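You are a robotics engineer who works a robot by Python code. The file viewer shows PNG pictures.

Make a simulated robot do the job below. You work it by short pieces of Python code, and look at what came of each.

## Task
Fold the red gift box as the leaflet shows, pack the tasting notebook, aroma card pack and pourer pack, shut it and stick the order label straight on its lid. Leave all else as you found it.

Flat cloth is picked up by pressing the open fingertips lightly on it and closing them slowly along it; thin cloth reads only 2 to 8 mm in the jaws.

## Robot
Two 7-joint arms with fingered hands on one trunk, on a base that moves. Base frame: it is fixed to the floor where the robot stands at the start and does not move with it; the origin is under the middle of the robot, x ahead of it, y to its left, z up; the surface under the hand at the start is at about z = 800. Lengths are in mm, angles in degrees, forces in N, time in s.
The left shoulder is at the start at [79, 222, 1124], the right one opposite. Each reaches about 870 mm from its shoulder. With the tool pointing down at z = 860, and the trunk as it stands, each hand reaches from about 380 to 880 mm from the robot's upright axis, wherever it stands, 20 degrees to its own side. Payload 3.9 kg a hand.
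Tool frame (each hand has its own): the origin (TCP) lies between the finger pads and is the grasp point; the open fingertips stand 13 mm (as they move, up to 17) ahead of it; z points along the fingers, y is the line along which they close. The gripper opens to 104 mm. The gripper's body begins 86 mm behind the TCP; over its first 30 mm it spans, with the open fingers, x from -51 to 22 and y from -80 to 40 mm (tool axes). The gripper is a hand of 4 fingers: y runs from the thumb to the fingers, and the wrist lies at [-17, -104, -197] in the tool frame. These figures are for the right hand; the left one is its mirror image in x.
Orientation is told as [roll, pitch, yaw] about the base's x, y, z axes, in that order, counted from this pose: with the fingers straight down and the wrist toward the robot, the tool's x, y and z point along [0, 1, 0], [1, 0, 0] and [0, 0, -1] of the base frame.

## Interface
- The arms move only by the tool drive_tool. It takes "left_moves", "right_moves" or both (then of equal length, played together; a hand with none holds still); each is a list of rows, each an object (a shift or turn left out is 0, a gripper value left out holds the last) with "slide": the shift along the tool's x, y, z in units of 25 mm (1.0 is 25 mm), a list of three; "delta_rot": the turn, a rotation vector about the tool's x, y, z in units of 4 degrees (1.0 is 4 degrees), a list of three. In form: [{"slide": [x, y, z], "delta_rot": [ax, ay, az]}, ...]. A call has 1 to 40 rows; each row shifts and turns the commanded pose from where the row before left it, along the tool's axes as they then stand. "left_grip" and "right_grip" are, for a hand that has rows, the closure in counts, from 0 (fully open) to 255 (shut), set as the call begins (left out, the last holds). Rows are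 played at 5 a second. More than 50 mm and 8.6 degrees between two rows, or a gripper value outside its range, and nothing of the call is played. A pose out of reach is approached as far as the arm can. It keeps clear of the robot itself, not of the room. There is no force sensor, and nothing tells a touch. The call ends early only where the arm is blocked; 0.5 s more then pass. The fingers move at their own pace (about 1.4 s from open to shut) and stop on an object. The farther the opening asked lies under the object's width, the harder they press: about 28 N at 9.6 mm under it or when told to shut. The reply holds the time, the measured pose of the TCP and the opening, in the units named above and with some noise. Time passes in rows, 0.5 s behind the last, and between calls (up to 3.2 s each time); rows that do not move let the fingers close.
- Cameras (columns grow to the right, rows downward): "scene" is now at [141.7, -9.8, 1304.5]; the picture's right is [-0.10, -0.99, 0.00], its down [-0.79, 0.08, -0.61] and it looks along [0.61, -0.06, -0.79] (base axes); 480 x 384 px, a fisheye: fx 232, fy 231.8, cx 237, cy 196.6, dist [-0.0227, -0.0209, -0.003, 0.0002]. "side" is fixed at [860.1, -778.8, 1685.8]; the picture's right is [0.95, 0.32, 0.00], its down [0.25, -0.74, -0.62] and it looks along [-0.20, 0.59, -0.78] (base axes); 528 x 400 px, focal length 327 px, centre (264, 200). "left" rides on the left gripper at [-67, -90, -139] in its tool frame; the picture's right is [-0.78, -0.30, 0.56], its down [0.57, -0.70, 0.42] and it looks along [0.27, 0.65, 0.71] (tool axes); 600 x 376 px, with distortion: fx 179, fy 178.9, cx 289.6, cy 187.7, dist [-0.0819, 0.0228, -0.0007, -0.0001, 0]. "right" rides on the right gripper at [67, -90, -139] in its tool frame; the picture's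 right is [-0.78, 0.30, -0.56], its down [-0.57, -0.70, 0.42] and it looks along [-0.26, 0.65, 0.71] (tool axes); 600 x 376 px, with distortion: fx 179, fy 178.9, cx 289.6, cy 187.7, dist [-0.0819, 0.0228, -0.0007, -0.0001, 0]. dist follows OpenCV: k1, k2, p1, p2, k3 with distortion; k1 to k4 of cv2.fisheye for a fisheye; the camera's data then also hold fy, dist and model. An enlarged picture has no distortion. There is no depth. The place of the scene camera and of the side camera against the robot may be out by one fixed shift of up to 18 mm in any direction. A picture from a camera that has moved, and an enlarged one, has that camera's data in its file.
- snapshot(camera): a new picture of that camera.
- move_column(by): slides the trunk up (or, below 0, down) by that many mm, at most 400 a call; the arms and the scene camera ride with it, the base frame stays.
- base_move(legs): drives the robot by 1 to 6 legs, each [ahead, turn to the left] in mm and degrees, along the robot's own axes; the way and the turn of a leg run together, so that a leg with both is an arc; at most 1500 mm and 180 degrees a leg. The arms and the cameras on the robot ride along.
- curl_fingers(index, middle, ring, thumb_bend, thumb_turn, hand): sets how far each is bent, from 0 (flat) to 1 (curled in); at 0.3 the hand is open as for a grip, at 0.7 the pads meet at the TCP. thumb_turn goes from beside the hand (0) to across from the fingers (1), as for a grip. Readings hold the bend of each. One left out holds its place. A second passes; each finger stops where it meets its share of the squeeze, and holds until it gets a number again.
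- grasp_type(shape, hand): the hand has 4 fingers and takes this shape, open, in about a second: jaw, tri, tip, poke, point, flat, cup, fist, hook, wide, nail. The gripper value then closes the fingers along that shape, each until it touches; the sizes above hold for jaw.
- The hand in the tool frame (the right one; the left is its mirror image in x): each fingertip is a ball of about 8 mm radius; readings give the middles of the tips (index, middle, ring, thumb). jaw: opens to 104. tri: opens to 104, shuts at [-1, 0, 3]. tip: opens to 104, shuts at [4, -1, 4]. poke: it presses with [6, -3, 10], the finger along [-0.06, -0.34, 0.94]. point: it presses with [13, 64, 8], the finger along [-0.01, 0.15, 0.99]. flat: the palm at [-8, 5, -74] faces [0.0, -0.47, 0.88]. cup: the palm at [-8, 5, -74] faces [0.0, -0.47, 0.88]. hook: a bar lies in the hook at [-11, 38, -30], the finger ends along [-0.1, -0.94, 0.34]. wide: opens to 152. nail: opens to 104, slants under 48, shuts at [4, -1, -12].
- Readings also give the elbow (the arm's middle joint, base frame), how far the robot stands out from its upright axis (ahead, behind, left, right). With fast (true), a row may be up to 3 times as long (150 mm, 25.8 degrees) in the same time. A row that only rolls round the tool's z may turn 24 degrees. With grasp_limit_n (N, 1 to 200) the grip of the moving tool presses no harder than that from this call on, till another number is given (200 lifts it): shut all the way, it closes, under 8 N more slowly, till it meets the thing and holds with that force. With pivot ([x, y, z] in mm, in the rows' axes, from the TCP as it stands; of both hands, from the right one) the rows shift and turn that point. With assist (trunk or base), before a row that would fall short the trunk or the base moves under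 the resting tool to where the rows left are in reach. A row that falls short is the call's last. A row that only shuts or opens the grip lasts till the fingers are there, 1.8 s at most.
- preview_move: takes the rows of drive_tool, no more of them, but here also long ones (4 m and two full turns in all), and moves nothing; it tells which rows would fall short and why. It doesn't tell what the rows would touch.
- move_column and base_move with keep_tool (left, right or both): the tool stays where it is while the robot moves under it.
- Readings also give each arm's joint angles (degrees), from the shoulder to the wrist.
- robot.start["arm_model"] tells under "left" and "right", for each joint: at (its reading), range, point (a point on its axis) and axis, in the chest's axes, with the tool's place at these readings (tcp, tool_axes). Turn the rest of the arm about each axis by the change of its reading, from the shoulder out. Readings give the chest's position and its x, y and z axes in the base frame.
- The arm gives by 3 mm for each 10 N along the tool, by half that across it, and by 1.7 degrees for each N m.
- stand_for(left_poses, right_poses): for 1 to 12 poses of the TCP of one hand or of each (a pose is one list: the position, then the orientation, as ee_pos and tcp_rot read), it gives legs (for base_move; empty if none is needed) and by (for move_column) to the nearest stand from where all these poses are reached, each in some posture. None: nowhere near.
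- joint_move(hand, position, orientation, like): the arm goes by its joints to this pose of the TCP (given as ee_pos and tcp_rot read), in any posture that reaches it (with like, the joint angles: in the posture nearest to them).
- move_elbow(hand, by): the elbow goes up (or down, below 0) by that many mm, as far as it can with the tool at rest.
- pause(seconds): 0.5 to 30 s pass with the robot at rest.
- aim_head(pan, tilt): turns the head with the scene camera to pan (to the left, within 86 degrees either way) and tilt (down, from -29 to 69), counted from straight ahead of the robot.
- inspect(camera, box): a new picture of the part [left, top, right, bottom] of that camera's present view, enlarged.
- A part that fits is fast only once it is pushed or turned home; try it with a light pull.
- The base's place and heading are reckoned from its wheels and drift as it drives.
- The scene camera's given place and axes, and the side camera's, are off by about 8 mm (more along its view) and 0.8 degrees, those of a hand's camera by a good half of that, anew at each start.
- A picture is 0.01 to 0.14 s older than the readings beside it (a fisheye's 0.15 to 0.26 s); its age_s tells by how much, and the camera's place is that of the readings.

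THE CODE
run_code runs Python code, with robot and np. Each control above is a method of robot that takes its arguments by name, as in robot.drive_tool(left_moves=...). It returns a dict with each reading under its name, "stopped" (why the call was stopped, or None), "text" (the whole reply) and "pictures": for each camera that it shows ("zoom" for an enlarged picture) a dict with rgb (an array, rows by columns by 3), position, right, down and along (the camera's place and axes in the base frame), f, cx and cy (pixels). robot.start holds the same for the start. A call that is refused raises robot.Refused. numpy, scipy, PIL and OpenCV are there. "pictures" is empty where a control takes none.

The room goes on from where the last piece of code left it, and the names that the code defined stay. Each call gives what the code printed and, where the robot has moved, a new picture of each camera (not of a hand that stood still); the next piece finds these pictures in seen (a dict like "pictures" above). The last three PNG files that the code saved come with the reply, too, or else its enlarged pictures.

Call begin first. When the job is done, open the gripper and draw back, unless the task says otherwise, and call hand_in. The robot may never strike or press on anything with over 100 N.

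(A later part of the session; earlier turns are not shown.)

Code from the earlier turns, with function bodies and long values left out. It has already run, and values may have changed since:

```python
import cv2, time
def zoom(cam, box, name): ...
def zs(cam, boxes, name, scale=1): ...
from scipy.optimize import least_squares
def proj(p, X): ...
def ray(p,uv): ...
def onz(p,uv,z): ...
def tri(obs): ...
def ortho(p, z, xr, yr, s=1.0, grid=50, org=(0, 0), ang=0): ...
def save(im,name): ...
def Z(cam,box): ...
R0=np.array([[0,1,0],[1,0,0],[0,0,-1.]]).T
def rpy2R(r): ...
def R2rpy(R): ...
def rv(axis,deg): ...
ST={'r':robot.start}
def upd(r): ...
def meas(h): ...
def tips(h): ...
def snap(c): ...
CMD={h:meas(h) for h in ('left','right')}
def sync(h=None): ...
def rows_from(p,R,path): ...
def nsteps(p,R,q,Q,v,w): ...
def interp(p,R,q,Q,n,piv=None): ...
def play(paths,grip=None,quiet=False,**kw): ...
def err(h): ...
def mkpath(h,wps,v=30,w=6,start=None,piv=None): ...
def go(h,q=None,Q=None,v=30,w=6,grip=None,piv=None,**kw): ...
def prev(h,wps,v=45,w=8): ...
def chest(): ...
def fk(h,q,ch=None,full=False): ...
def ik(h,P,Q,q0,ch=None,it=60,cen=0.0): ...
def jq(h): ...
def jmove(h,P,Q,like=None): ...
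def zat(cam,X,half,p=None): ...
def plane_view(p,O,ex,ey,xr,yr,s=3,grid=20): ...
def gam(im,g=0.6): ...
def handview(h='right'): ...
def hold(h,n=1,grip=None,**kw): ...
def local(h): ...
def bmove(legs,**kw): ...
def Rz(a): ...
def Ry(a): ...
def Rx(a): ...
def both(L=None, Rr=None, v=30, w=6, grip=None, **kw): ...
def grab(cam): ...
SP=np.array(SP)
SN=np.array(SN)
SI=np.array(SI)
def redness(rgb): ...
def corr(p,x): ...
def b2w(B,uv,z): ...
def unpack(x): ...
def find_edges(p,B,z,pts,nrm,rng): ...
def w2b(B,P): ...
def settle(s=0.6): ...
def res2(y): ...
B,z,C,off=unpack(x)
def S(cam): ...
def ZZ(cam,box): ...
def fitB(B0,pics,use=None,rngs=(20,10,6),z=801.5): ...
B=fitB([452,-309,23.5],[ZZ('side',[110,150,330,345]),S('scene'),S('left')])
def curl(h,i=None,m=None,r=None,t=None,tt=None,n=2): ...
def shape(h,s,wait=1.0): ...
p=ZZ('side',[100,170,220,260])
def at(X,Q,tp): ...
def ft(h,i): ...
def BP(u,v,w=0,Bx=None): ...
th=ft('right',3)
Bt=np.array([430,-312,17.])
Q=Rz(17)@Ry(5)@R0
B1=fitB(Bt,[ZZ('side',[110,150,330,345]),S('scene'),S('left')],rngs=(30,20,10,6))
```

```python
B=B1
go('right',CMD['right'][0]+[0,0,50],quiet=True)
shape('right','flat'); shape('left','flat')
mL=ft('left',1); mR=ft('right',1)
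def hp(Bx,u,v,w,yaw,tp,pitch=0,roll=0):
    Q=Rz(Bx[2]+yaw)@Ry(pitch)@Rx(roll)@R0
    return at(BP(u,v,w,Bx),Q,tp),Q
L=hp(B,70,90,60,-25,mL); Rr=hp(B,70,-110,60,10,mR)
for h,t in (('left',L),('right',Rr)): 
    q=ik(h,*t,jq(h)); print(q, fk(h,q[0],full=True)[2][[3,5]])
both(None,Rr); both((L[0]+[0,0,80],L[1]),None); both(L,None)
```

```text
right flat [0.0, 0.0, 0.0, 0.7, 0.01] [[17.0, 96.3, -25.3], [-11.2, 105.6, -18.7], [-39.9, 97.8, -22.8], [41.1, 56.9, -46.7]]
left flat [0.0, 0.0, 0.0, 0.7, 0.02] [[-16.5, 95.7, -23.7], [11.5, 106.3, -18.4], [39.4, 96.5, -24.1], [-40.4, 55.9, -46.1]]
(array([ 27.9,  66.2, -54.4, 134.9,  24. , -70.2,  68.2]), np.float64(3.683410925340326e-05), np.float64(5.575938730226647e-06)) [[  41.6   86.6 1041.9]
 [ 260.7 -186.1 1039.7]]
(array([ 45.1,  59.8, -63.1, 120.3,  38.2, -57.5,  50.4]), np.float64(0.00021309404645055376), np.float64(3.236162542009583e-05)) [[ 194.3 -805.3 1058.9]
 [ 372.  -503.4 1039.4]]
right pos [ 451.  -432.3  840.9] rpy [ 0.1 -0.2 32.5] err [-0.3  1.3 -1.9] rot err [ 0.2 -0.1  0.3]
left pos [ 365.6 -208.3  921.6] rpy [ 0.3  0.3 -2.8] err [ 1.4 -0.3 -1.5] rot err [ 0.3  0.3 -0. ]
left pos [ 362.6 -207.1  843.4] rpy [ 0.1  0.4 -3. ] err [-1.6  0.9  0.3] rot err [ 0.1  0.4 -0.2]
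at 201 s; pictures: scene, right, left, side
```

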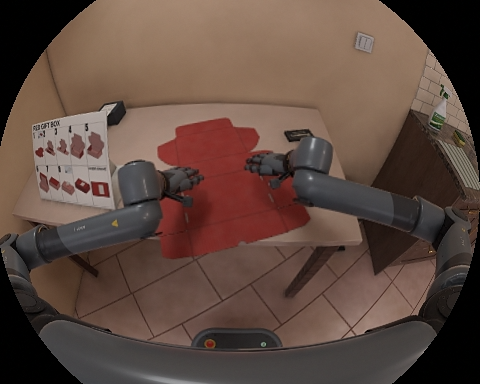

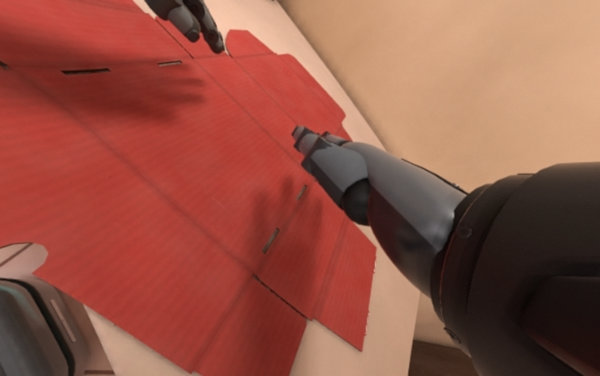

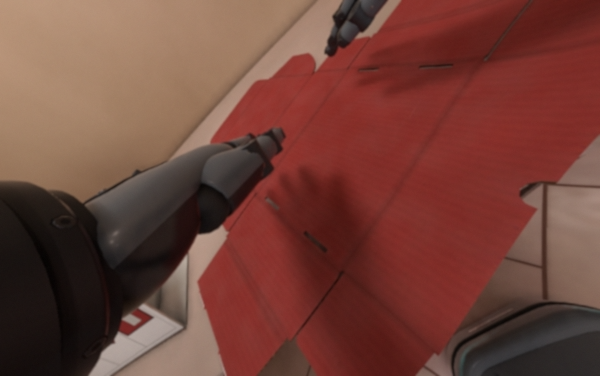

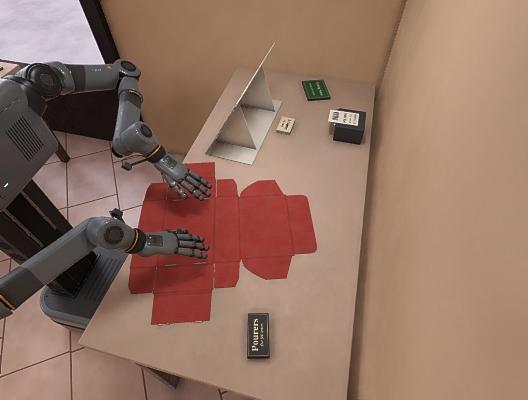

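```python
def drag(B0,B1,cfg,v=4,w=1.0):
    n=int(max(np.linalg.norm(np.subtract(B1,B0)[:2])/v,abs(B1[2]-B0[2])/w))+1
    paths={h:[hp(np.array(B0)+(np.array(B1)-B0)*i/n,*c) for i in range(1,n+1)] for h,c in cfg.items()}
    play(paths); settle()
cfg={'left':(70,90,4,-25,mL),'right':(70,-110,4,10,mR)}
both(hp(B,70,90,16,-25,mL),hp(B,70,-110,16,10,mR),v=15,quiet=True)
both(hp(B,*cfg['left']),hp(B,*cfg['right']),v=4); settle(); print(tips('left'),tips('right'))
Bt=np.array([415,-316,13.])
drag(B,Bt,cfg); print(tips('left'),tips('right'))
B1=fitB(Bt,[ZZ('side',[110,150,330,345]),S('scene'),S('left')],rngs=(30,20,10,6))
```

```text
left pos [ 363.3 -207.7  787.2] rpy [ 0.1 -0.3 -2.8] err [-0.9  0.3  0.1] rot err [ 0.1 -0.3 -0. ]
right pos [ 450.6 -431.4  786.9] rpy [ 0.2 -0.7 32.3] err [-0.7  2.2  0.1] rot err [ 0.5 -0.5  0.1]
[[ 458.5 -228.9  810.7]
 [ 472.1 -202.   810.1]
 [ 462.  -173.1  811.2]
 [ 417.5 -250.9  832.9]] [[ 522.9 -365.6  814.4]
 [ 546.8 -383.2  809.6]
 [ 554.6 -412.8  811.8]
 [ 476.4 -366.5  835.1]]
left pos [ 356.  -201.7  788.1] rpy [ -0.1  -0.8 -11.8] err [-0.6  0.   1. ] rot err [-0.3 -0.8  0.2]
right pos [ 407.3 -436.3  787.5] rpy [ 0.  -1.1 23.1] err [0.9 2.1 0.7] rot err [ 0.4 -1.   0.1]
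[[ 445.6 -237.3  813.4]
 [ 461.9 -212.6  808.8]
 [ 457.8 -182.8  813.7]
 [ 401.4 -252.5  835.2]] [[ 488.6 -383.   814.6]
 [ 509.4 -404.9  808.6]
 [ 512.4 -434.8  812.2]
 [ 442.5 -376.5  835.2]]
B [432.45, -314.4, 21.14] 281 0.4828258895753379
at 207 s; pictures: scene, right, left, side, 219_zoom.png
```

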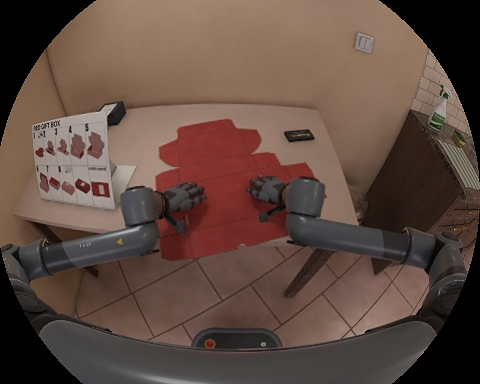

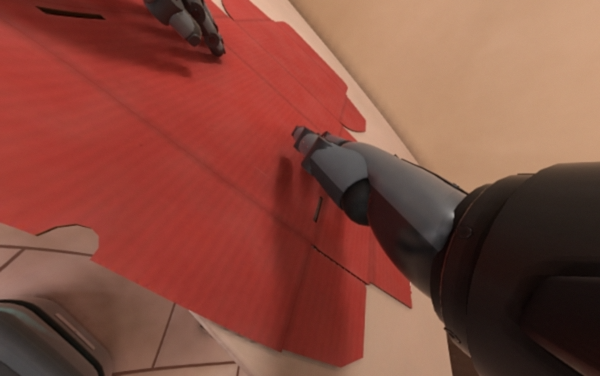

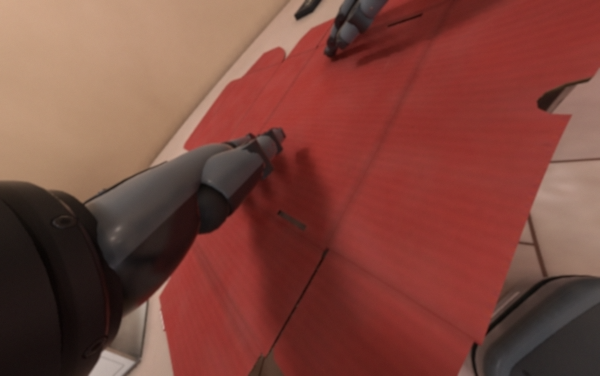

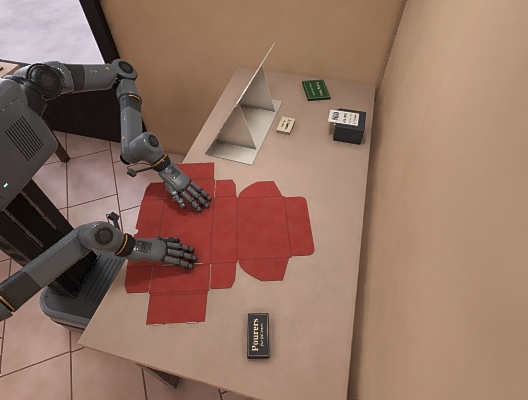

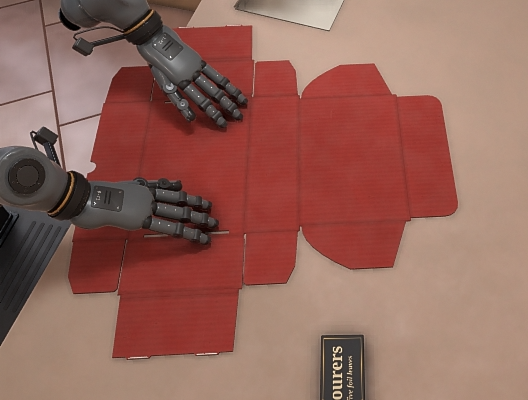

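```python
B=B1
def lift(hs,d,**k): 
    return play({h:mkpath(h,[(CMD[h][0]+[0,0,d],None)],v=k.get('v',15)) for h in hs},quiet=True)
lift(['left','right'],20)
cfg={'left':(70,90,-7,-25,mL),'right':(70,-100,-7,10,mR)}
both(hp(B,70,90,16,-25,mL),hp(B,70,-100,16,10,mR),v=15,quiet=True)
both(hp(B,*cfg['left']),hp(B,*cfg['right']),v=4); settle(); print(tips('left'),tips('right'))
Bt=np.array([415,-318,14.])
drag(B,Bt,cfg); print(tips('left'),tips('right'))
B1=fitB(Bt,[ZZ('side',[110,150,330,345]),S('scene'),S('left')],rngs=(30,20,10,6))
```

```text
left pos [ 358.2 -208.2  781.7] rpy [ 0.  -2.2 -4. ] err [-0.2  1.3  5.6] rot err [-0.2 -2.2 -0.1]
right pos [ 436.4 -424.8  780.7] rpy [-0.3 -2.1 30.9] err [-1.2  2.7  4.9] rot err [ 0.8 -2.  -0.2]
[[ 451.3 -230.6  810.5]
 [ 465.  -204.2  808.3]
 [ 457.3 -176.3  810.5]
 [ 409.7 -252.6  830.5]] [[ 508.8 -363.4  810.2]
 [ 533.6 -378.9  809.2]
 [ 539.3 -408.7  809.5]
 [ 462.4 -361.2  830.9]]
left pos [ 356.2 -204.4  784.1] rpy [  0.3  -2.8 -10.4] err [1.6 0.3 8. ] rot err [-0.2 -2.8  0.6]
right pos [ 408.4 -428.9  782.9] rpy [-0.  -2.6 24.5] err [2.3 1.9 7.1] rot err [ 1.1 -2.4  0.5]
[[ 446.3 -238.9  812.3]
 [ 461.6 -212.8  808.5]
 [ 457.5 -183.7  813.4]
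 [ 401.5 -254.1  832.8]] [[ 486.4 -374.3  810.7]
 [ 508.8 -394.9  808.9]
 [ 510.7 -425.2  810.9]
 [ 440.8 -369.   832.1]]
B [427.48, -315.65, 19.83] 277 0.44044038304917876
at 214 s; pictures: scene, right, left, side, 229_zoom.png
```

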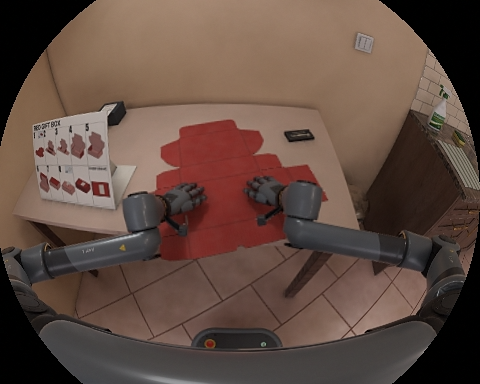

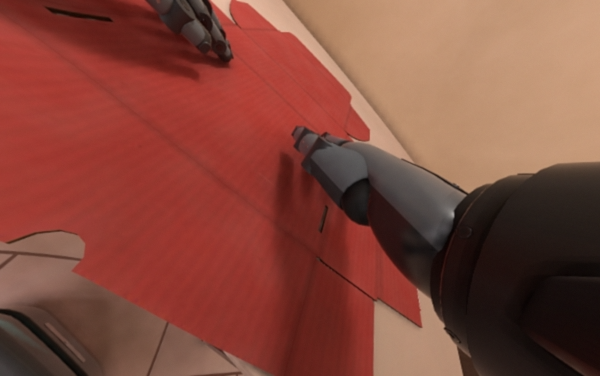

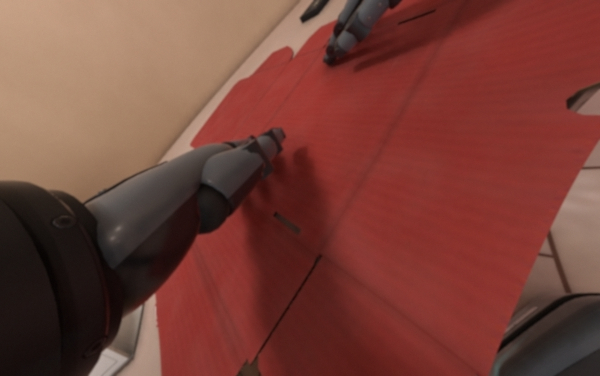

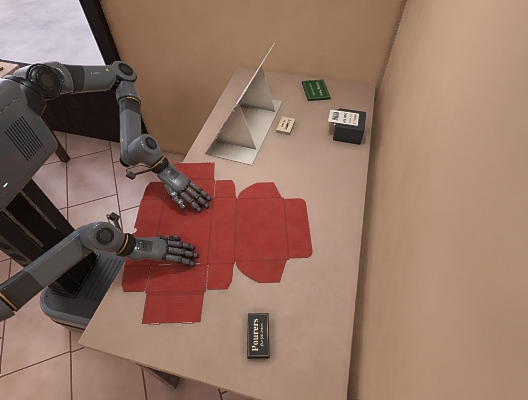

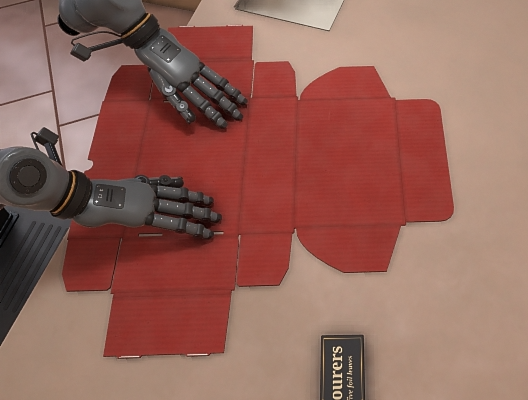

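```python
B=B1
lift(['left','right'],30,v=8); lift(['left','right'],130,v=30)
# ---- box model (box frame u,v,w ; w=0 top of base) ----
HD,HW,HH=83.0,130.0,80.0
def Tm(R=np.eye(3),t=(0,0,0)): M=np.eye(4);M[:3,:3]=R;M[:3,3]=t;return M
def hinge(p,ax,a):
    R=rv(ax,a) if a else np.eye(3); p=np.array([p[0],p[1],0.]); return Tm(R,p-R@p)
PAN={'base':(None,None,None,[(-HD,-HW),(HD,-HW),(HD,HW),(-HD,HW)]),
 'F':('base',(-HD,0),(0,1,0),[(-HD,-127),(-HD,127),(-163,127),(-163,-127)]),
 'K':('base',(HD,0),(0,-1,0),[(HD,-127),(HD,127),(163,127),(163,-127)]),
 'lid':('K',(163,0),(0,-1,0),[(163,-120),(163,120),(326.5,120),(326.5,-120)]),
 'T':('lid',(326.5,0),(0,-1,0),[(326.5,-114.5),(326.5,114.5),(384,114),(396,108),(401,96),(401,-96),(396,-108),(384,-114)])}
for s,n in ((1,'L'),(-1,'R')):
    m=lambda P:[(a,b*s) for a,b in P]
    PAN['FE'+n]=('F',(0,127*s),(s,0,0),m([(-85,127),(-85,202),(-89,206),(-145,206),(-157,181),(-161,127)]))
    PAN['KE'+n]=('K',(0,127*s),(s,0,0),m([(85,127),(85,202),(89,206),(145,206),(157,181),(161,127)]))
    PAN['O'+n]=('base',(0,HW*s),(s,0,0),m([(-84,HW),(84,HW),(84,211),(-84,211)]))
    PAN['S'+n]=('O'+n,(0,211*s),(s,0,0),m([(-80.5,211),(80.5,211),(80.5,217),(-80.5,217)]))
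    PAN['I'+n]=('S'+n,(0,217*s),(s,0,0),m([(-80.5,217),(80.5,217),(77,295.5),(-77,295.5)]))
    PAN['W'+n]=('lid',(0,120*s),(s,0,0),m([(166,120),(169,134),(179,152),(203,172),(236,190.5),(295,190.5),(319.5,120)]))
ANG={k:0.0 for k in PAN}
def boxT(Bx=None,A=None):
    Bx=B if Bx is None else Bx; a=dict(ANG); a.update(A or {})
    T={'base':Tm(Rz(Bx[2]),(Bx[0],Bx[1],801.5))}
    for k,(par,p,ax,poly) in PAN.items():
        if par: T[k]=T[par]@hinge(p,ax,a[k])
    return T
def PP(k,u,v,w=0,Bx=None,A=None): return (boxT(Bx,A)[k]@np.array([u,v,w,1.]))[:3]
def polys(Bx=None,A=None):
    T=boxT(Bx,A); return {k:(np.c_[np.array(PAN[k][3]),np.zeros(len(PAN[k][3])),np.ones(len(PAN[k][3]))]@T[k].T)[:,:3] for k in PAN}
def overlay(p,Bx=None,A=None,s=2,g=0.75,keys=None,pts=None):
    im=cv2.resize(gam(p['rgb'],g),None,fx=s,fy=s,interpolation=cv2.INTER_CUBIC)
    for k,P in polys(Bx,A).items():
        if keys is not None and k not in keys: continue
        for a,b in zip(P,np.roll(P,-1,0)):
            uv=(proj(p,a+(b-a)*np.linspace(0,1,max(2,int(np.linalg.norm(b-a)/4)))[:,None])+0.5)*s-0.5
            for q in uv:
                if np.all(np.abs(q)<5000): cv2.circle(im,(int(round(q[0])),int(round(q[1]))),0,(0,255,0),1)
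    if pts is not None:
        for q in (proj(p,np.array(pts))+0.5)*s-0.5: cv2.circle(im,(int(q[0]),int(q[1])),3,(0,255,255),-1)
    return im
# ---- hand model ----
def hand_spheres(h,T):
    T=np.array(T,float).copy()
    if h=='left': T[:,0]*=-1
    caps=[]
    for i,(K,nm) in enumerate((((11,28,-79),'index'),((-11,33,-76),'middle'),((-33,28,-79),'ring'))):
        K=np.array(K,float); d=T[i]-K; D=np.hypot(d[1],d[2]); bs=np.radians(np.linspace(0,110,111)); l=(45,25,20)
        ex=l[0]+l[1]*np.cos(bs)+l[2]*np.cos(1.7*bs); ey=l[1]*np.sin(bs)+l[2]*np.sin(1.7*bs)
        j=np.argmin(np.abs(np.hypot(ex,ey)-D)); a0=np.arctan2(d[2],d[1])-np.arctan2(ey[j],ex[j])
        P1=K+[d[0]*.5,l[0]*np.cos(a0),l[0]*np.sin(a0)]; P2=P1+[d[0]*.3,l[1]*np.cos(a0+bs[j]),l[1]*np.sin(a0+bs[j])]
        caps+=[(nm+'1',K,P1,11,10.5),(nm+'2',P1,P2,10,9),(nm+'3',P2,T[i],9,8.3)]
        caps+=[('palm',np.array([K[0],-48,-115.]),K,18,13)]
    K=np.array([12,-27,-98.]); d=T[3]-K; D=np.linalg.norm(d); e=d/D
    n=np.cross([1.,0,0],e); n=n/np.linalg.norm(n); hgt=np.sqrt(max(54**2-(D/2)**2,0))
    M=K+d/2+n*hgt
    caps+=[('thumb1',K,M,16,13),('thumb2',M,T[3],12,9)]
    caps+=[('wrist',np.array([-17,-104,-197.]),np.array([-17,-62,-141.]),48,40),('cam',np.array([67,-90,-139.]),np.array([72,-103,-153.]),24,24),('cam',np.array([72,-103,-153.]),np.array([10,-85,-170.]),10,10)]
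    P=[];Rr=[];N=[]
    for nm,a,b,r0,r1 in caps:
        for s in np.linspace(0,1,max(2,int(np.linalg.norm(b-a)/7)+1)): P.append(a+(b-a)*s);Rr.append(r0+(r1-r0)*s);N.append(nm)
    P=np.array(P)
    if h=='left': P[:,0]*=-1
    return P,np.array(Rr),np.array(N)
def hs_world(h,pose,T=None):
    P,Rr,N=hand_spheres(h,ST['r'][h+'_fingertips'] if T is None else T); return pose[0]+P@pose[1].T,Rr,N
from matplotlib.path import Path as MPath
def poly_dist(k,Tk,P):
    L=(P-Tk[:3,3])@Tk[:3,:3]; poly=np.array(PAN[k][3],float); ins=MPath(poly).contains_points(L[:,:2])
    d=np.full(len(P),1e9)
    for a,b in zip(poly,np.roll(poly,-1,0)):
        t=np.clip((L[:,:2]-a)@(b-a)/((b-a)@(b-a)),0,1); d=np.minimum(d,np.linalg.norm(L[:,:2]-a-t[:,None]*(b-a),axis=1))
    d[ins]=0; return np.hypot(d,np.maximum(np.abs(L[:,2]+0.75)-0.75,0))
TAB=np.array([322.5,-713,3.5])
def table_dist(P):
    L=w2b(TAB,P); dx=np.maximum(-L[:,0],0); dy=np.maximum(-L[:,1],0); dz=np.maximum(P[:,2]-800,0)+np.maximum(770-P[:,2],0)
    return np.sqrt(dx*dx+dy*dy+dz*dz)
LEAF=np.array([[x_,y_,z_] for s in np.linspace(0,1,20) for y_ in np.linspace(20,440,20) for x_,z_ in [(350+143*s,800+268*s)]])
def clear(h,pose,A=None,Bx=None,T=None,other=None,thr=6):
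    P,Rr,N=hs_world(h,pose,T); out=[]
    for k,Tk in boxT(Bx,A).items():
        d=poly_dist(k,Tk,P)-Rr; j=d.argmin()
        if d[j]<thr: out.append(f'{k}:{N[j]} {d[j]:.0f}')
    d=table_dist(P)-Rr; j=d.argmin()
    if d[j]<thr: out.append(f'table:{N[j]} {d[j]:.0f}')
    d=np.linalg.norm(P[:,None]-LEAF[None],axis=2).min(1)-Rr; j=d.argmin()
    if d[j]<40: out.append(f'LEAFLET:{N[j]} {d[j]:.0f}')
    if other is not None:
        P2,R2,N2=other; D=np.linalg.norm(P[:,None]-P2[None],axis=2)-Rr[:,None]-R2[None]; i,j=np.unravel_index(D.argmin(),D.shape)
        if D[i,j]<25: out.append(f'OTHER:{N[i]}/{N2[j]} {D[i,j]:.0f}')
    return out
def ikpath(h,path,q=None,ch=None):
    q=jq(h) if q is None else q; worst=0; qs=[]
    for P,Q in path:
        q,e,a=ik(h,P,Q,q,ch,it=25); worst=max(worst,e+a*3); qs.append(q)
    qs=np.array(qs); print(h,'ik worst %.1f'%worst,'min',qs.min(0),'max',qs.max(0)); return qs
bmove([[-130,0]])
upd(robot.aim_head(pan=5,tilt=45))
ps=S('scene'); pl=S('left'); pr=S('right')
Bn=fitB(B,[ps,pl,pr]); 
p=ZZ('side',[110,150,330,345]); Bs=fitB(B,[p])
save(overlay(p,Bs),'a.png')
```

```text
Traceback (most recent call last):
  File "code24", line 68, in <module>
    from matplotlib.path import Path as MPath
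ModuleNotFoundError: No module named 'matplotlib'
at 217 s; pictures: scene, right, left, side
```

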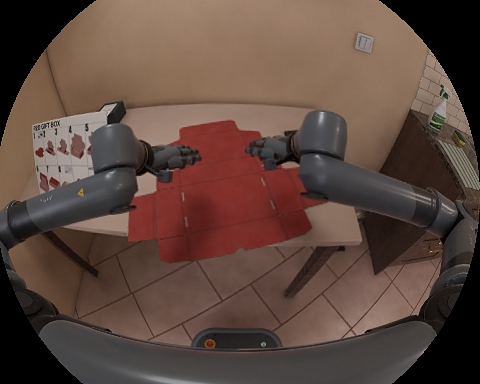

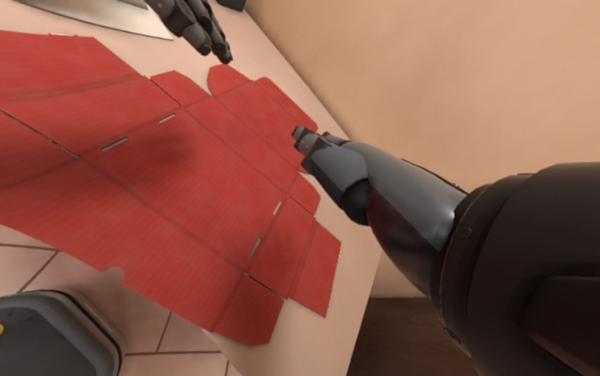

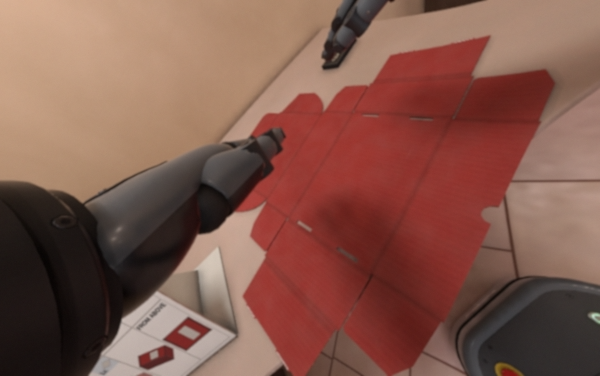

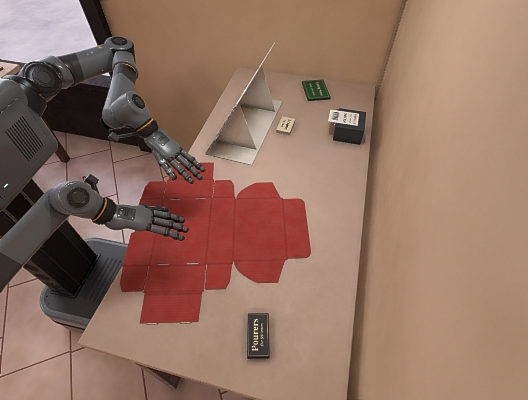

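```python
def poly_dist(k,Tk,P):
    L=(P-Tk[:3,3])@Tk[:3,:3]; poly=np.array(PAN[k][3],float); ins=np.zeros(len(P),bool)
    d=np.full(len(P),1e9)
    for a,b in zip(poly,np.roll(poly,-1,0)):
        t=np.clip((L[:,:2]-a)@(b-a)/((b-a)@(b-a)),0,1); d=np.minimum(d,np.linalg.norm(L[:,:2]-a-t[:,None]*(b-a),axis=1))
        if a[1]!=b[1]: ins^=((a[1]>L[:,1])!=(b[1]>L[:,1]))&(L[:,0]<a[0]+(b[0]-a[0])*(L[:,1]-a[1])/(b[1]-a[1]))
    d[ins]=0; return np.hypot(d,np.maximum(np.abs(L[:,2]+0.75)-0.75,0))
TAB=np.array([322.5,-713,3.5])
def table_dist(P):
    L=w2b(TAB,P); dx=np.maximum(-L[:,0],0); dy=np.maximum(-L[:,1],0); dz=np.maximum(P[:,2]-800,0)+np.maximum(770-P[:,2],0)
    return np.sqrt(dx*dx+dy*dy+dz*dz)
LEAF=np.array([[x_,y_,z_] for s in np.linspace(0,1,20) for y_ in np.linspace(20,440,20) for x_,z_ in [(350+143*s,800+268*s)]])
def clear(h,pose,A=None,Bx=None,T=None,other=None,thr=6):
    P,Rr,N=hs_world(h,pose,T); out=[]
    for k,Tk in boxT(Bx,A).items():
        d=poly_dist(k,Tk,P)-Rr; j=d.argmin()
        if d[j]<thr: out.append(f'{k}:{N[j]} {d[j]:.0f}')
    d=table_dist(P)-Rr; j=d.argmin()
    if d[j]<thr: out.append(f'table:{N[j]} {d[j]:.0f}')
    d=np.linalg.norm(P[:,None]-LEAF[None],axis=2).min(1)-Rr; j=d.argmin()
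    if d[j]<40: out.append(f'LEAFLET:{N[j]} {d[j]:.0f}')
    if other is not None:
        P2,R2,N2=other; D=np.linalg.norm(P[:,None]-P2[None],axis=2)-Rr[:,None]-R2[None]; i,j=np.unravel_index(D.argmin(),D.shape)
        if D[i,j]<25: out.append(f'OTHER:{N[i]}/{N2[j]} {D[i,j]:.0f}')
    return out
def ikpath(h,path,q=None,ch=None):
    q=jq(h) if q is None else q; worst=0; qs=[]
    for P,Q in path:
        q,e,a=ik(h,P,Q,q,ch,it=25); worst=max(worst,e+a*3); qs.append(q)
    qs=np.array(qs); print(h,'ik worst %.1f'%worst,'min',qs.min(0),'max',qs.max(0)); return qs
B=fitB(B,[S('scene'),S('left'),S('right')]); 
bmove([[-130,0]])
upd(robot.aim_head(pan=5,tilt=45))
ps=S('scene'); pl=S('left'); pr=S('right')
Bn=fitB(B,[ps,pl,pr]); 
p=ZZ('side',[110,150,330,345]); Bs=fitB(B,[p])
def hov(im,p,h,s=2):
    P,Rr,N=hs_world(h,meas(h)); uv=(proj(p,P)+.5)*s-.5; rr=Rr*p['f']/((P-p['position'])@p['along'])*s
    m=np.zeros(im.shape[:2],np.uint8)
    for q,r_ in zip(uv,rr): cv2.circle(m,(int(q[0]),int(q[1])),int(max(r_,1)),255,-1)
    cs,_=cv2.findContours(m,cv2.RETR_LIST,cv2.CHAIN_APPROX_NONE); cv2.drawContours(im,cs,-1,(0,255,255),1); return im
p=ZZ('side',[20,100,260,340])
im=overlay(p,Bs); hov(im,p,'left'); hov(im,p,'right'); save(im,'a.png')
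```

```text
B [422.98, -316.08, 19.59] 310 0.5917838765556809
[-233.5, -412.2, 5.8] [618.0, 237.0, 552.0, 513.0]
B [420.21, -316.76, 19.5] 214 0.7124239276171501
B [422.56, -316.49, 19.54] 166 0.2962582116030603
at 220 s; pictures: scene, right, left, side, a.png
```

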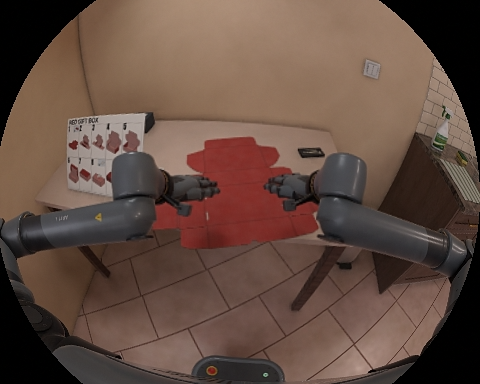

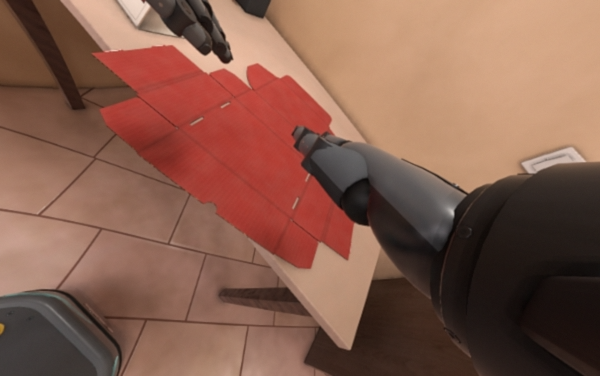

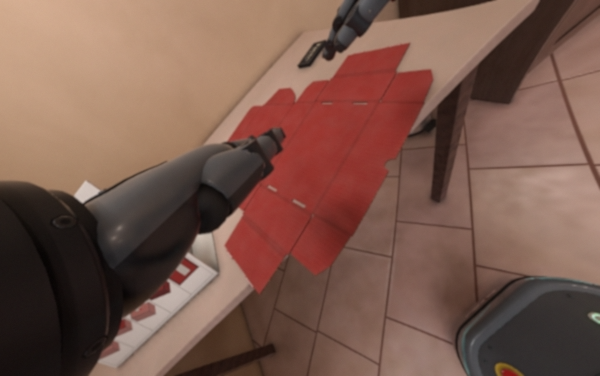

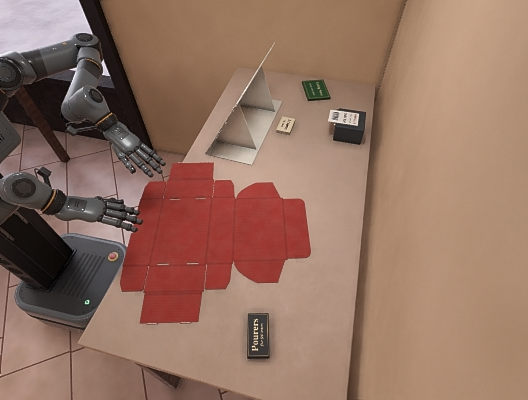

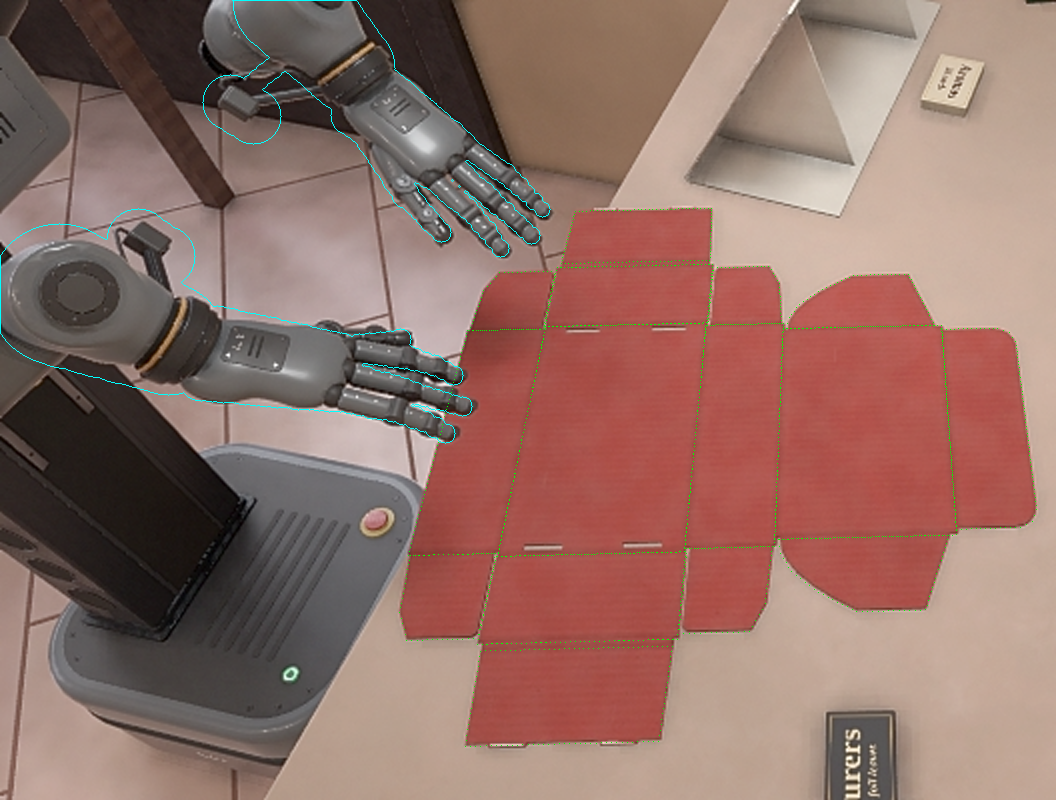

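```python
B=np.array([421.5,-316.5,19.55])
shape('right','jaw'); shape('left','point'); curl('left',i=0)
iL=ft('left',0)
def BR(yaw=0,pitch=0,roll=0,Bx=None): return Rz((B if Bx is None else Bx)[2]+yaw)@Ry(pitch)@Rx(roll)@R0
def fpose(a):
    Q=BR(-28,np.interp(a,[0,60,130],[-30,-22,-5]))
    return at(PP('F',-148,80,-10.5,A={'F':a}),Q,iL),Q
Hr=(BP(25,-55,10),BR(65,-1))
ikpath('right',mkpath('right',[Hr]))
oth=hs_world('right',Hr)
for a in (-20,0,30,60,90,120,140): print(a,clear('left',fpose(a),{'F':max(a,0)},other=oth), clear('right',Hr,{'F':max(a,0)}))
st=fpose(-20); pre=(st[0]-Rz(B[2])@[70,0,0],st[1])
qs=ikpath('left',mkpath('left',[(pre[0]+[0,0,100],pre[1]),pre,st]+[fpose(a) for a in range(-10,141,10)]))
print(CMD['left'][0],pre[0])
```

```text
right jaw [0.31, 0.3, 0.3, 0.36, 0.97] [[11.3, 58.6, 1.9], [-10.9, 59.9, 4.2], [-34.9, 60.3, -0.3], [1.2, -61.7, 1.2]]
left point [0.29, 1.0, 1.0, 1.0, 0.87] [[-13.1, 62.8, 0.1], [11.4, -7.1, -55.7], [30.3, -10.0, -60.3], [-17.8, 30.0, -26.7]]
left [0.0, 1.0, 1.0, 1.0, 0.87] [[-16.7, 96.8, -25.7], [11.4, -7.1, -55.7], [30.3, -10.0, -60.3], [-17.8, 30.0, -26.7]]
right ik worst 0.0 min [ 47.1  19.3 -60.9  40.6  44.2 -70.4 -57.3] max [ 70.3  61.8 -54.1 131.3  98.7 -51.   54.5]
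-20 [] ['base:middle3 -1', 'K:ring3 3', 'table:middle3 0']
0 ['F:index2 -9'] ['base:middle3 -1', 'K:ring3 3', 'table:middle3 0']
30 ['F:index2 -2'] ['base:middle3 -1', 'K:ring3 3', 'table:middle3 0']
60 ['F:index3 1'] ['base:middle3 -1', 'K:ring3 3', 'table:middle3 0']
90 ['F:index3 1'] ['base:middle3 -1', 'K:ring3 3', 'table:middle3 0']
120 ['F:index3 1'] ['base:middle3 -1', 'K:ring3 3', 'table:middle3 0']
140 ['F:index3 1'] ['base:middle3 -1', 'K:ring3 3', 'table:middle3 0']
left ik worst 101.6 min [-45.4 -20.  -40.7 106.5 -64.5 -96.4 -37. ] max [  8.4  40.  -21.6 141.   13.   -2.1  58. ]
[ 224.1 -218.3  936.4] [ 128.6 -284.6  698.7]
at 228 s; pictures: scene, left, side
```

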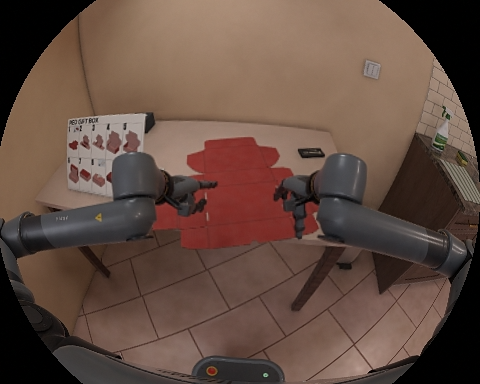

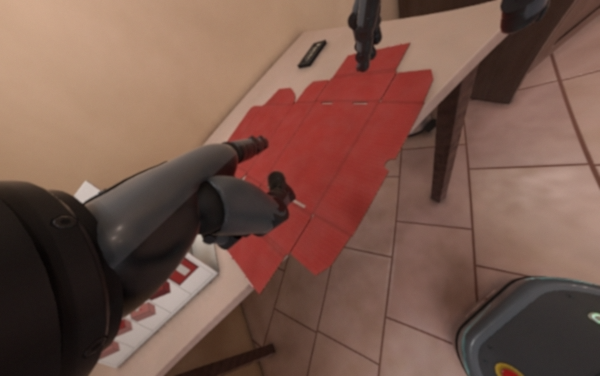

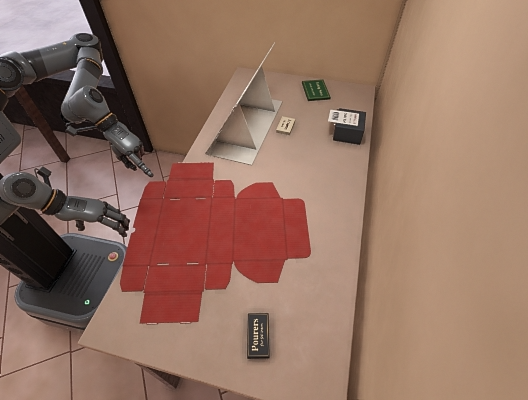

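```python
for yaw in (-45,-60):
  for p0 in (-30,-20):
    def fpose(a):
        Q=BR(yaw,np.interp(a,[0,60,130],[p0,-15,0]))
        return at(PP('F',-150,80,-10.5,A={'F':a}),Q,iL),Q
    st=fpose(-14); pre=(st[0]-Rz(B[2])@[35,-10,0],st[1])
    print(yaw,p0,[clear('left',fpose(a),{'F':max(a,0)},other=oth) for a in (-14,0,20,60,130)],clear('left',pre),clear('left',(pre[0]+[0,0,30],pre[1])))
    qs=ikpath('left',mkpath('left',[(pre[0]+[0,0,100],pre[1]),pre,st]+[fpose(a) for a in range(-10,141,10)]))
    prev('left',[(pre[0]+[0,0,100],pre[1]),pre,st]+[fpose(a) for a in range(-10,141,10)])
```

```text
-45 -30 [['F:index2 2'], ['F:index2 -9', 'FEL:palm 5'], ['F:index2 -7'], ['F:index3 1'], ['F:index3 1']] [] []
left ik worst 31.1 min [-39.3 -20.  -19.2 115.7  -2.  -94.1 -66.8] max [  9.9  17.6   1.1 141.   45.6 -47.8  14.3]
every row is in reach
left fingertips at the last pose, as now bent (base frame): [[360.0, -255.0, 850.0], [278.0, -185.0, 881.0], [283.0, -166.0, 886.0], [298.0, -228.0, 851.0]]
-45 -20 [['F:index2 -4', 'FEL:palm -2'], ['F:index2 -7', 'FEL:ring1 4'], ['F:index2 -8'], ['F:index3 1'], ['F:index3 1']] [] []
left ik worst 110.2 min [-37.1 -20.  -19.2 115.6  -1.2 -95.2 -55.2] max [ 10.   17.5   1.3 141.   26.3 -56.4  13.9]
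every row is in reach
left fingertips at the last pose, as now bent (base frame): [[359.0, -254.0, 850.0], [278.0, -185.0, 881.0], [283.0, -166.0, 886.0], [298.0, -228.0, 851.0]]
-60 -30 [['F:index1 -2', 'FEL:palm 0'], ['F:index2 -9', 'FEL:palm -13'], ['F:index2 -8', 'FEL:ring1 -10'], ['F:index2 -1', 'FEL:ring1 -10'], ['F:index3 1', 'FEL:ring1 2']] [] []
left ik worst 0.1 min [-26.6  -1.7 -18.7 111.6  14.7 -92.2 -66.2] max [ 13.6  26.   -2.2 141.   60.5 -55.6  19.3]
every row is in reach
left fingertips at the last pose, as now bent (base frame): [[360.0, -255.0, 850.0], [299.0, -166.0, 881.0], [309.0, -149.0, 886.0], [307.0, -213.0, 851.0]]
-60 -20 [['F:index1 -9', 'FEL:palm -13'], ['F:index2 -7', 'FEL:ring1 -10'], ['F:index2 -9', 'FEL:ring1 -9'], ['F:index2 -1', 'FEL:ring1 -10'], ['F:index3 1', 'FEL:ring1 2']] [] []
left ik worst 0.0 min [-24.8  -3.7 -18.5 111.   15.4 -94.  -56.2] max [ 14.1  26.   -1.4 141.   43.3 -65.3  18.6]
every row is in reach
left fingertips at the last pose, as now bent (base frame): [[359.0, -254.0, 850.0], [298.0, -166.0, 881.0], [309.0, -149.0, 886.0], [307.0, -213.0, 851.0]]
at 232 s; pictures: scene, side
```

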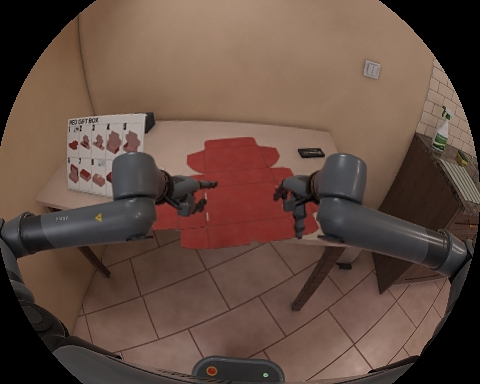

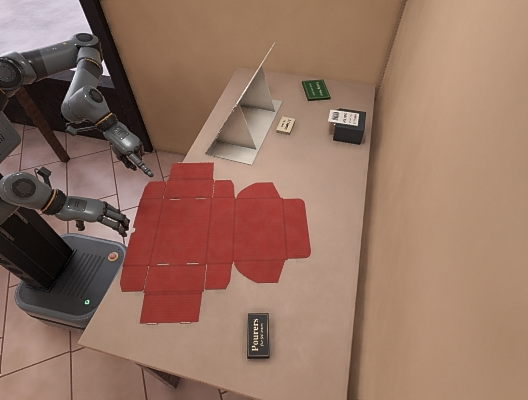

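```python
def fpose(a):
    Q=BR(-42,np.interp(a,[0,60,130],[-33,-18,0]))
    return at(PP('F',-148,72,-10.5,A={'F':a}),Q,iL),Q
st=fpose(-17); pre=(st[0]-Rz(B[2])@[40,-10,0],st[1])
Hr=(BP(18,-55,10),BR(58,-1))
go('right',Hr[0]+[0,0,50],Hr[1]); go('right',Hr[0]+[0,0,10],v=15,quiet=True); go('right',Hr[0],v=4); 
wp=[(pre[0]+[0,0,110],pre[1]),pre,st]
for t in mkpath('left',wp): 
    c=clear('left',t,thr=10)
    if c: print(t[0],c)
prev('left',wp)
play({'left':mkpath('left',wp,v=25)}); settle(); err('right'); print(jq('left'),ST['r']['left_elbow'],ST['r']['chest position'])
def look(A=None,box=(20,100,330,345),name='a.png',hands=False,Bx=None):
    p=ZZ('side',box); im=overlay(p,Bx,A)
    if hands: hov(im,p,'left'); hov(im,p,'right')
    save(im,name); return p
look(box=(80,130,260,310),hands=True)
```

```text
right pos [ 457.9 -362.3  862. ] rpy [ 0.5 -1.1 77.6] err [1.  0.  0.5] rot err [0.2 0.5 0.1]
right pos [ 457.7 -362.   812.5] rpy [ 0.2 -1.4 77.4] err [0.8 0.3 1. ] rot err [ 0.4  0.1 -0.1]
[ 207.8 -255.1  698.2] ['F:index1 5']
every row is in reach
left fingertips at the last pose, as now bent (base frame): [[265.0, -297.0, 770.0], [179.0, -231.0, 740.0], [181.0, -212.0, 742.0], [211.0, -277.0, 735.0]]
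left pos [ 210.3 -255.1  695.6] rpy [ -0.1 -32.7 -22.2] err [ 2.5  0.  -2.6] rot err [0.  0.3 0.2]
right pos [ 458.1 -362.   812.9] rpy [ 0.2 -1.4 77.4] err [1.2 0.3 1.4] rot err [ 0.4  0.1 -0.1]
[-23.3  23.  -30.1 111.5   3.3 -10.3   5.3] [-295.9, -96.1, 889.6] [-236.6, -411.7, 1145.4]
at 245 s; pictures: scene, right, left, side, a.png
```

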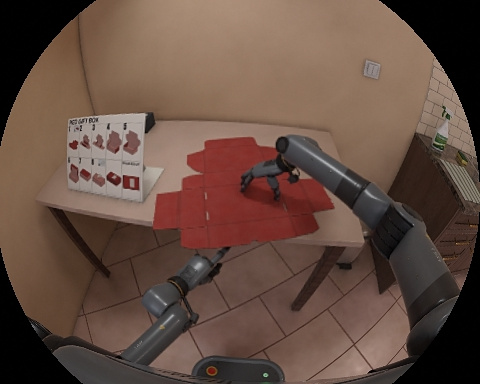

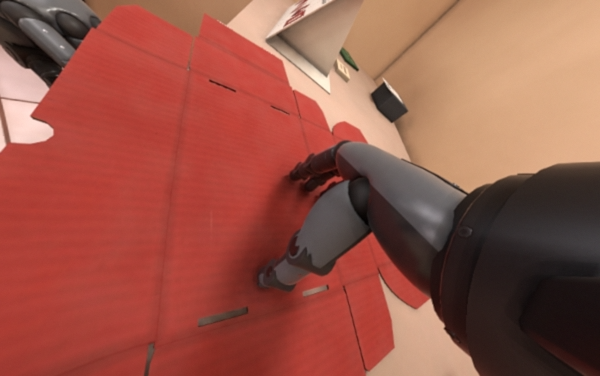

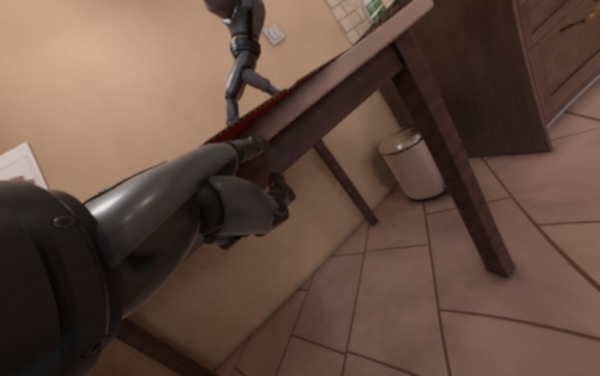

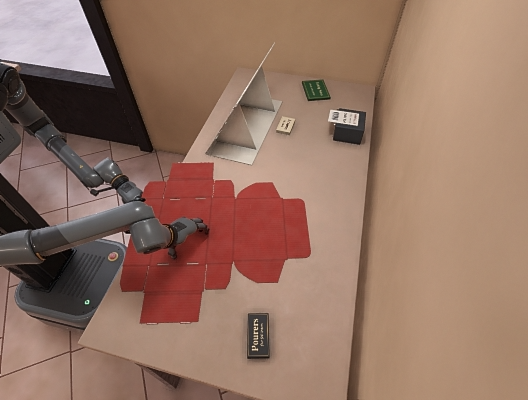

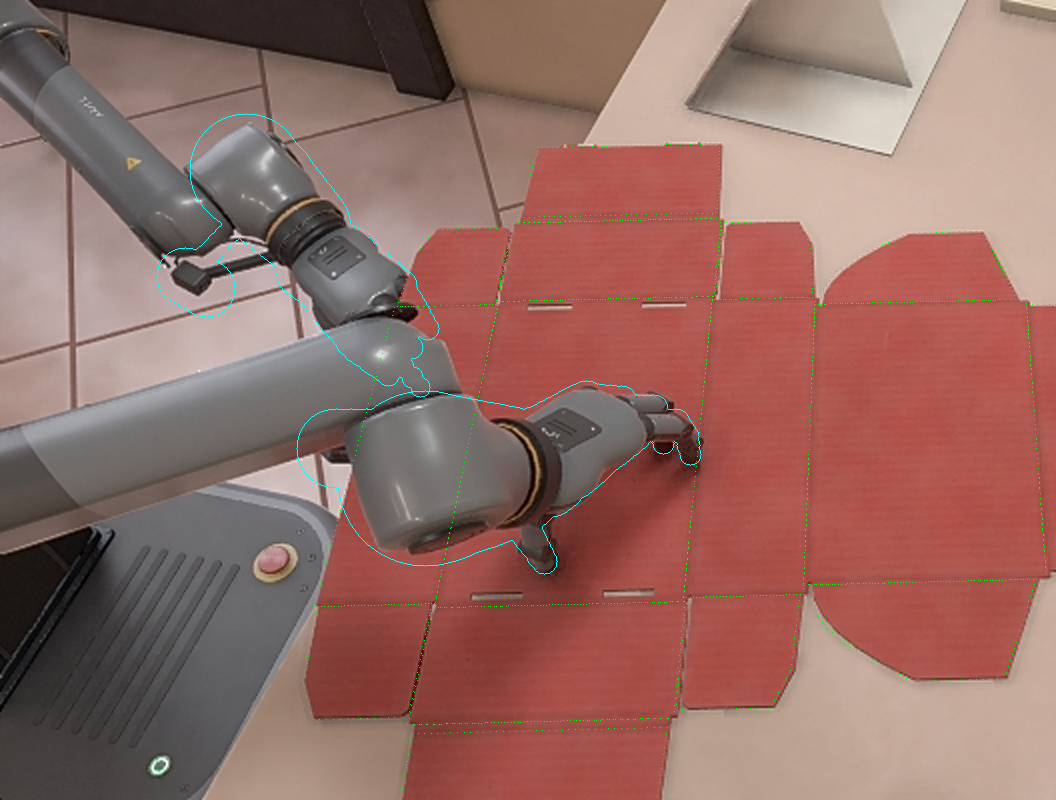

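```python
go('right',CMD['right'][0]-[0,0,1.5],quiet=True)
play({'left':[fpose(a) for a in np.arange(-14,51,4)]}); settle(); err('right')
def zpt(cam,X,half):
    p=S(cam); uv=proj(p,X); H,W=p['rgb'].shape[:2]
    hx=half*(W/H if cam!='scene' else 1)
    cx=np.clip(uv[0],hx,W-hx); cy=np.clip(uv[1],half,H-half)
    return ZZ(cam,[cx-hx,cy-half,cx+hx,cy+half])
def look2(A=None,X=None,h1=95,h2=70,Bx=None,name='a.png',keys=None):
    X=BP(20,0,40,Bx) if X is None else X
    p1=zpt('side',X,h1); p2=zpt('scene',X,h2)
    a=overlay(p1,Bx,A,s=1.8,keys=keys); b=overlay(p2,Bx,A,s=1.5,keys=keys)
    save(np.hstack([a,b]),name); return p1,p2
look2({'F':50});
```

```text
left pos [ 202.5 -247.2  783.6] rpy [  0.3 -20.1 -22.5] err [-0.6 -0.7 -3. ] rot err [0.4 0.3 0.1]
right pos [ 458.9 -360.5  816.6] rpy [-0.2 -0.9 77.3] err [2.  1.8 6.6] rot err [-0.1 -0.2 -0.3]
at 255 s; pictures: scene, left, side, a.png
```

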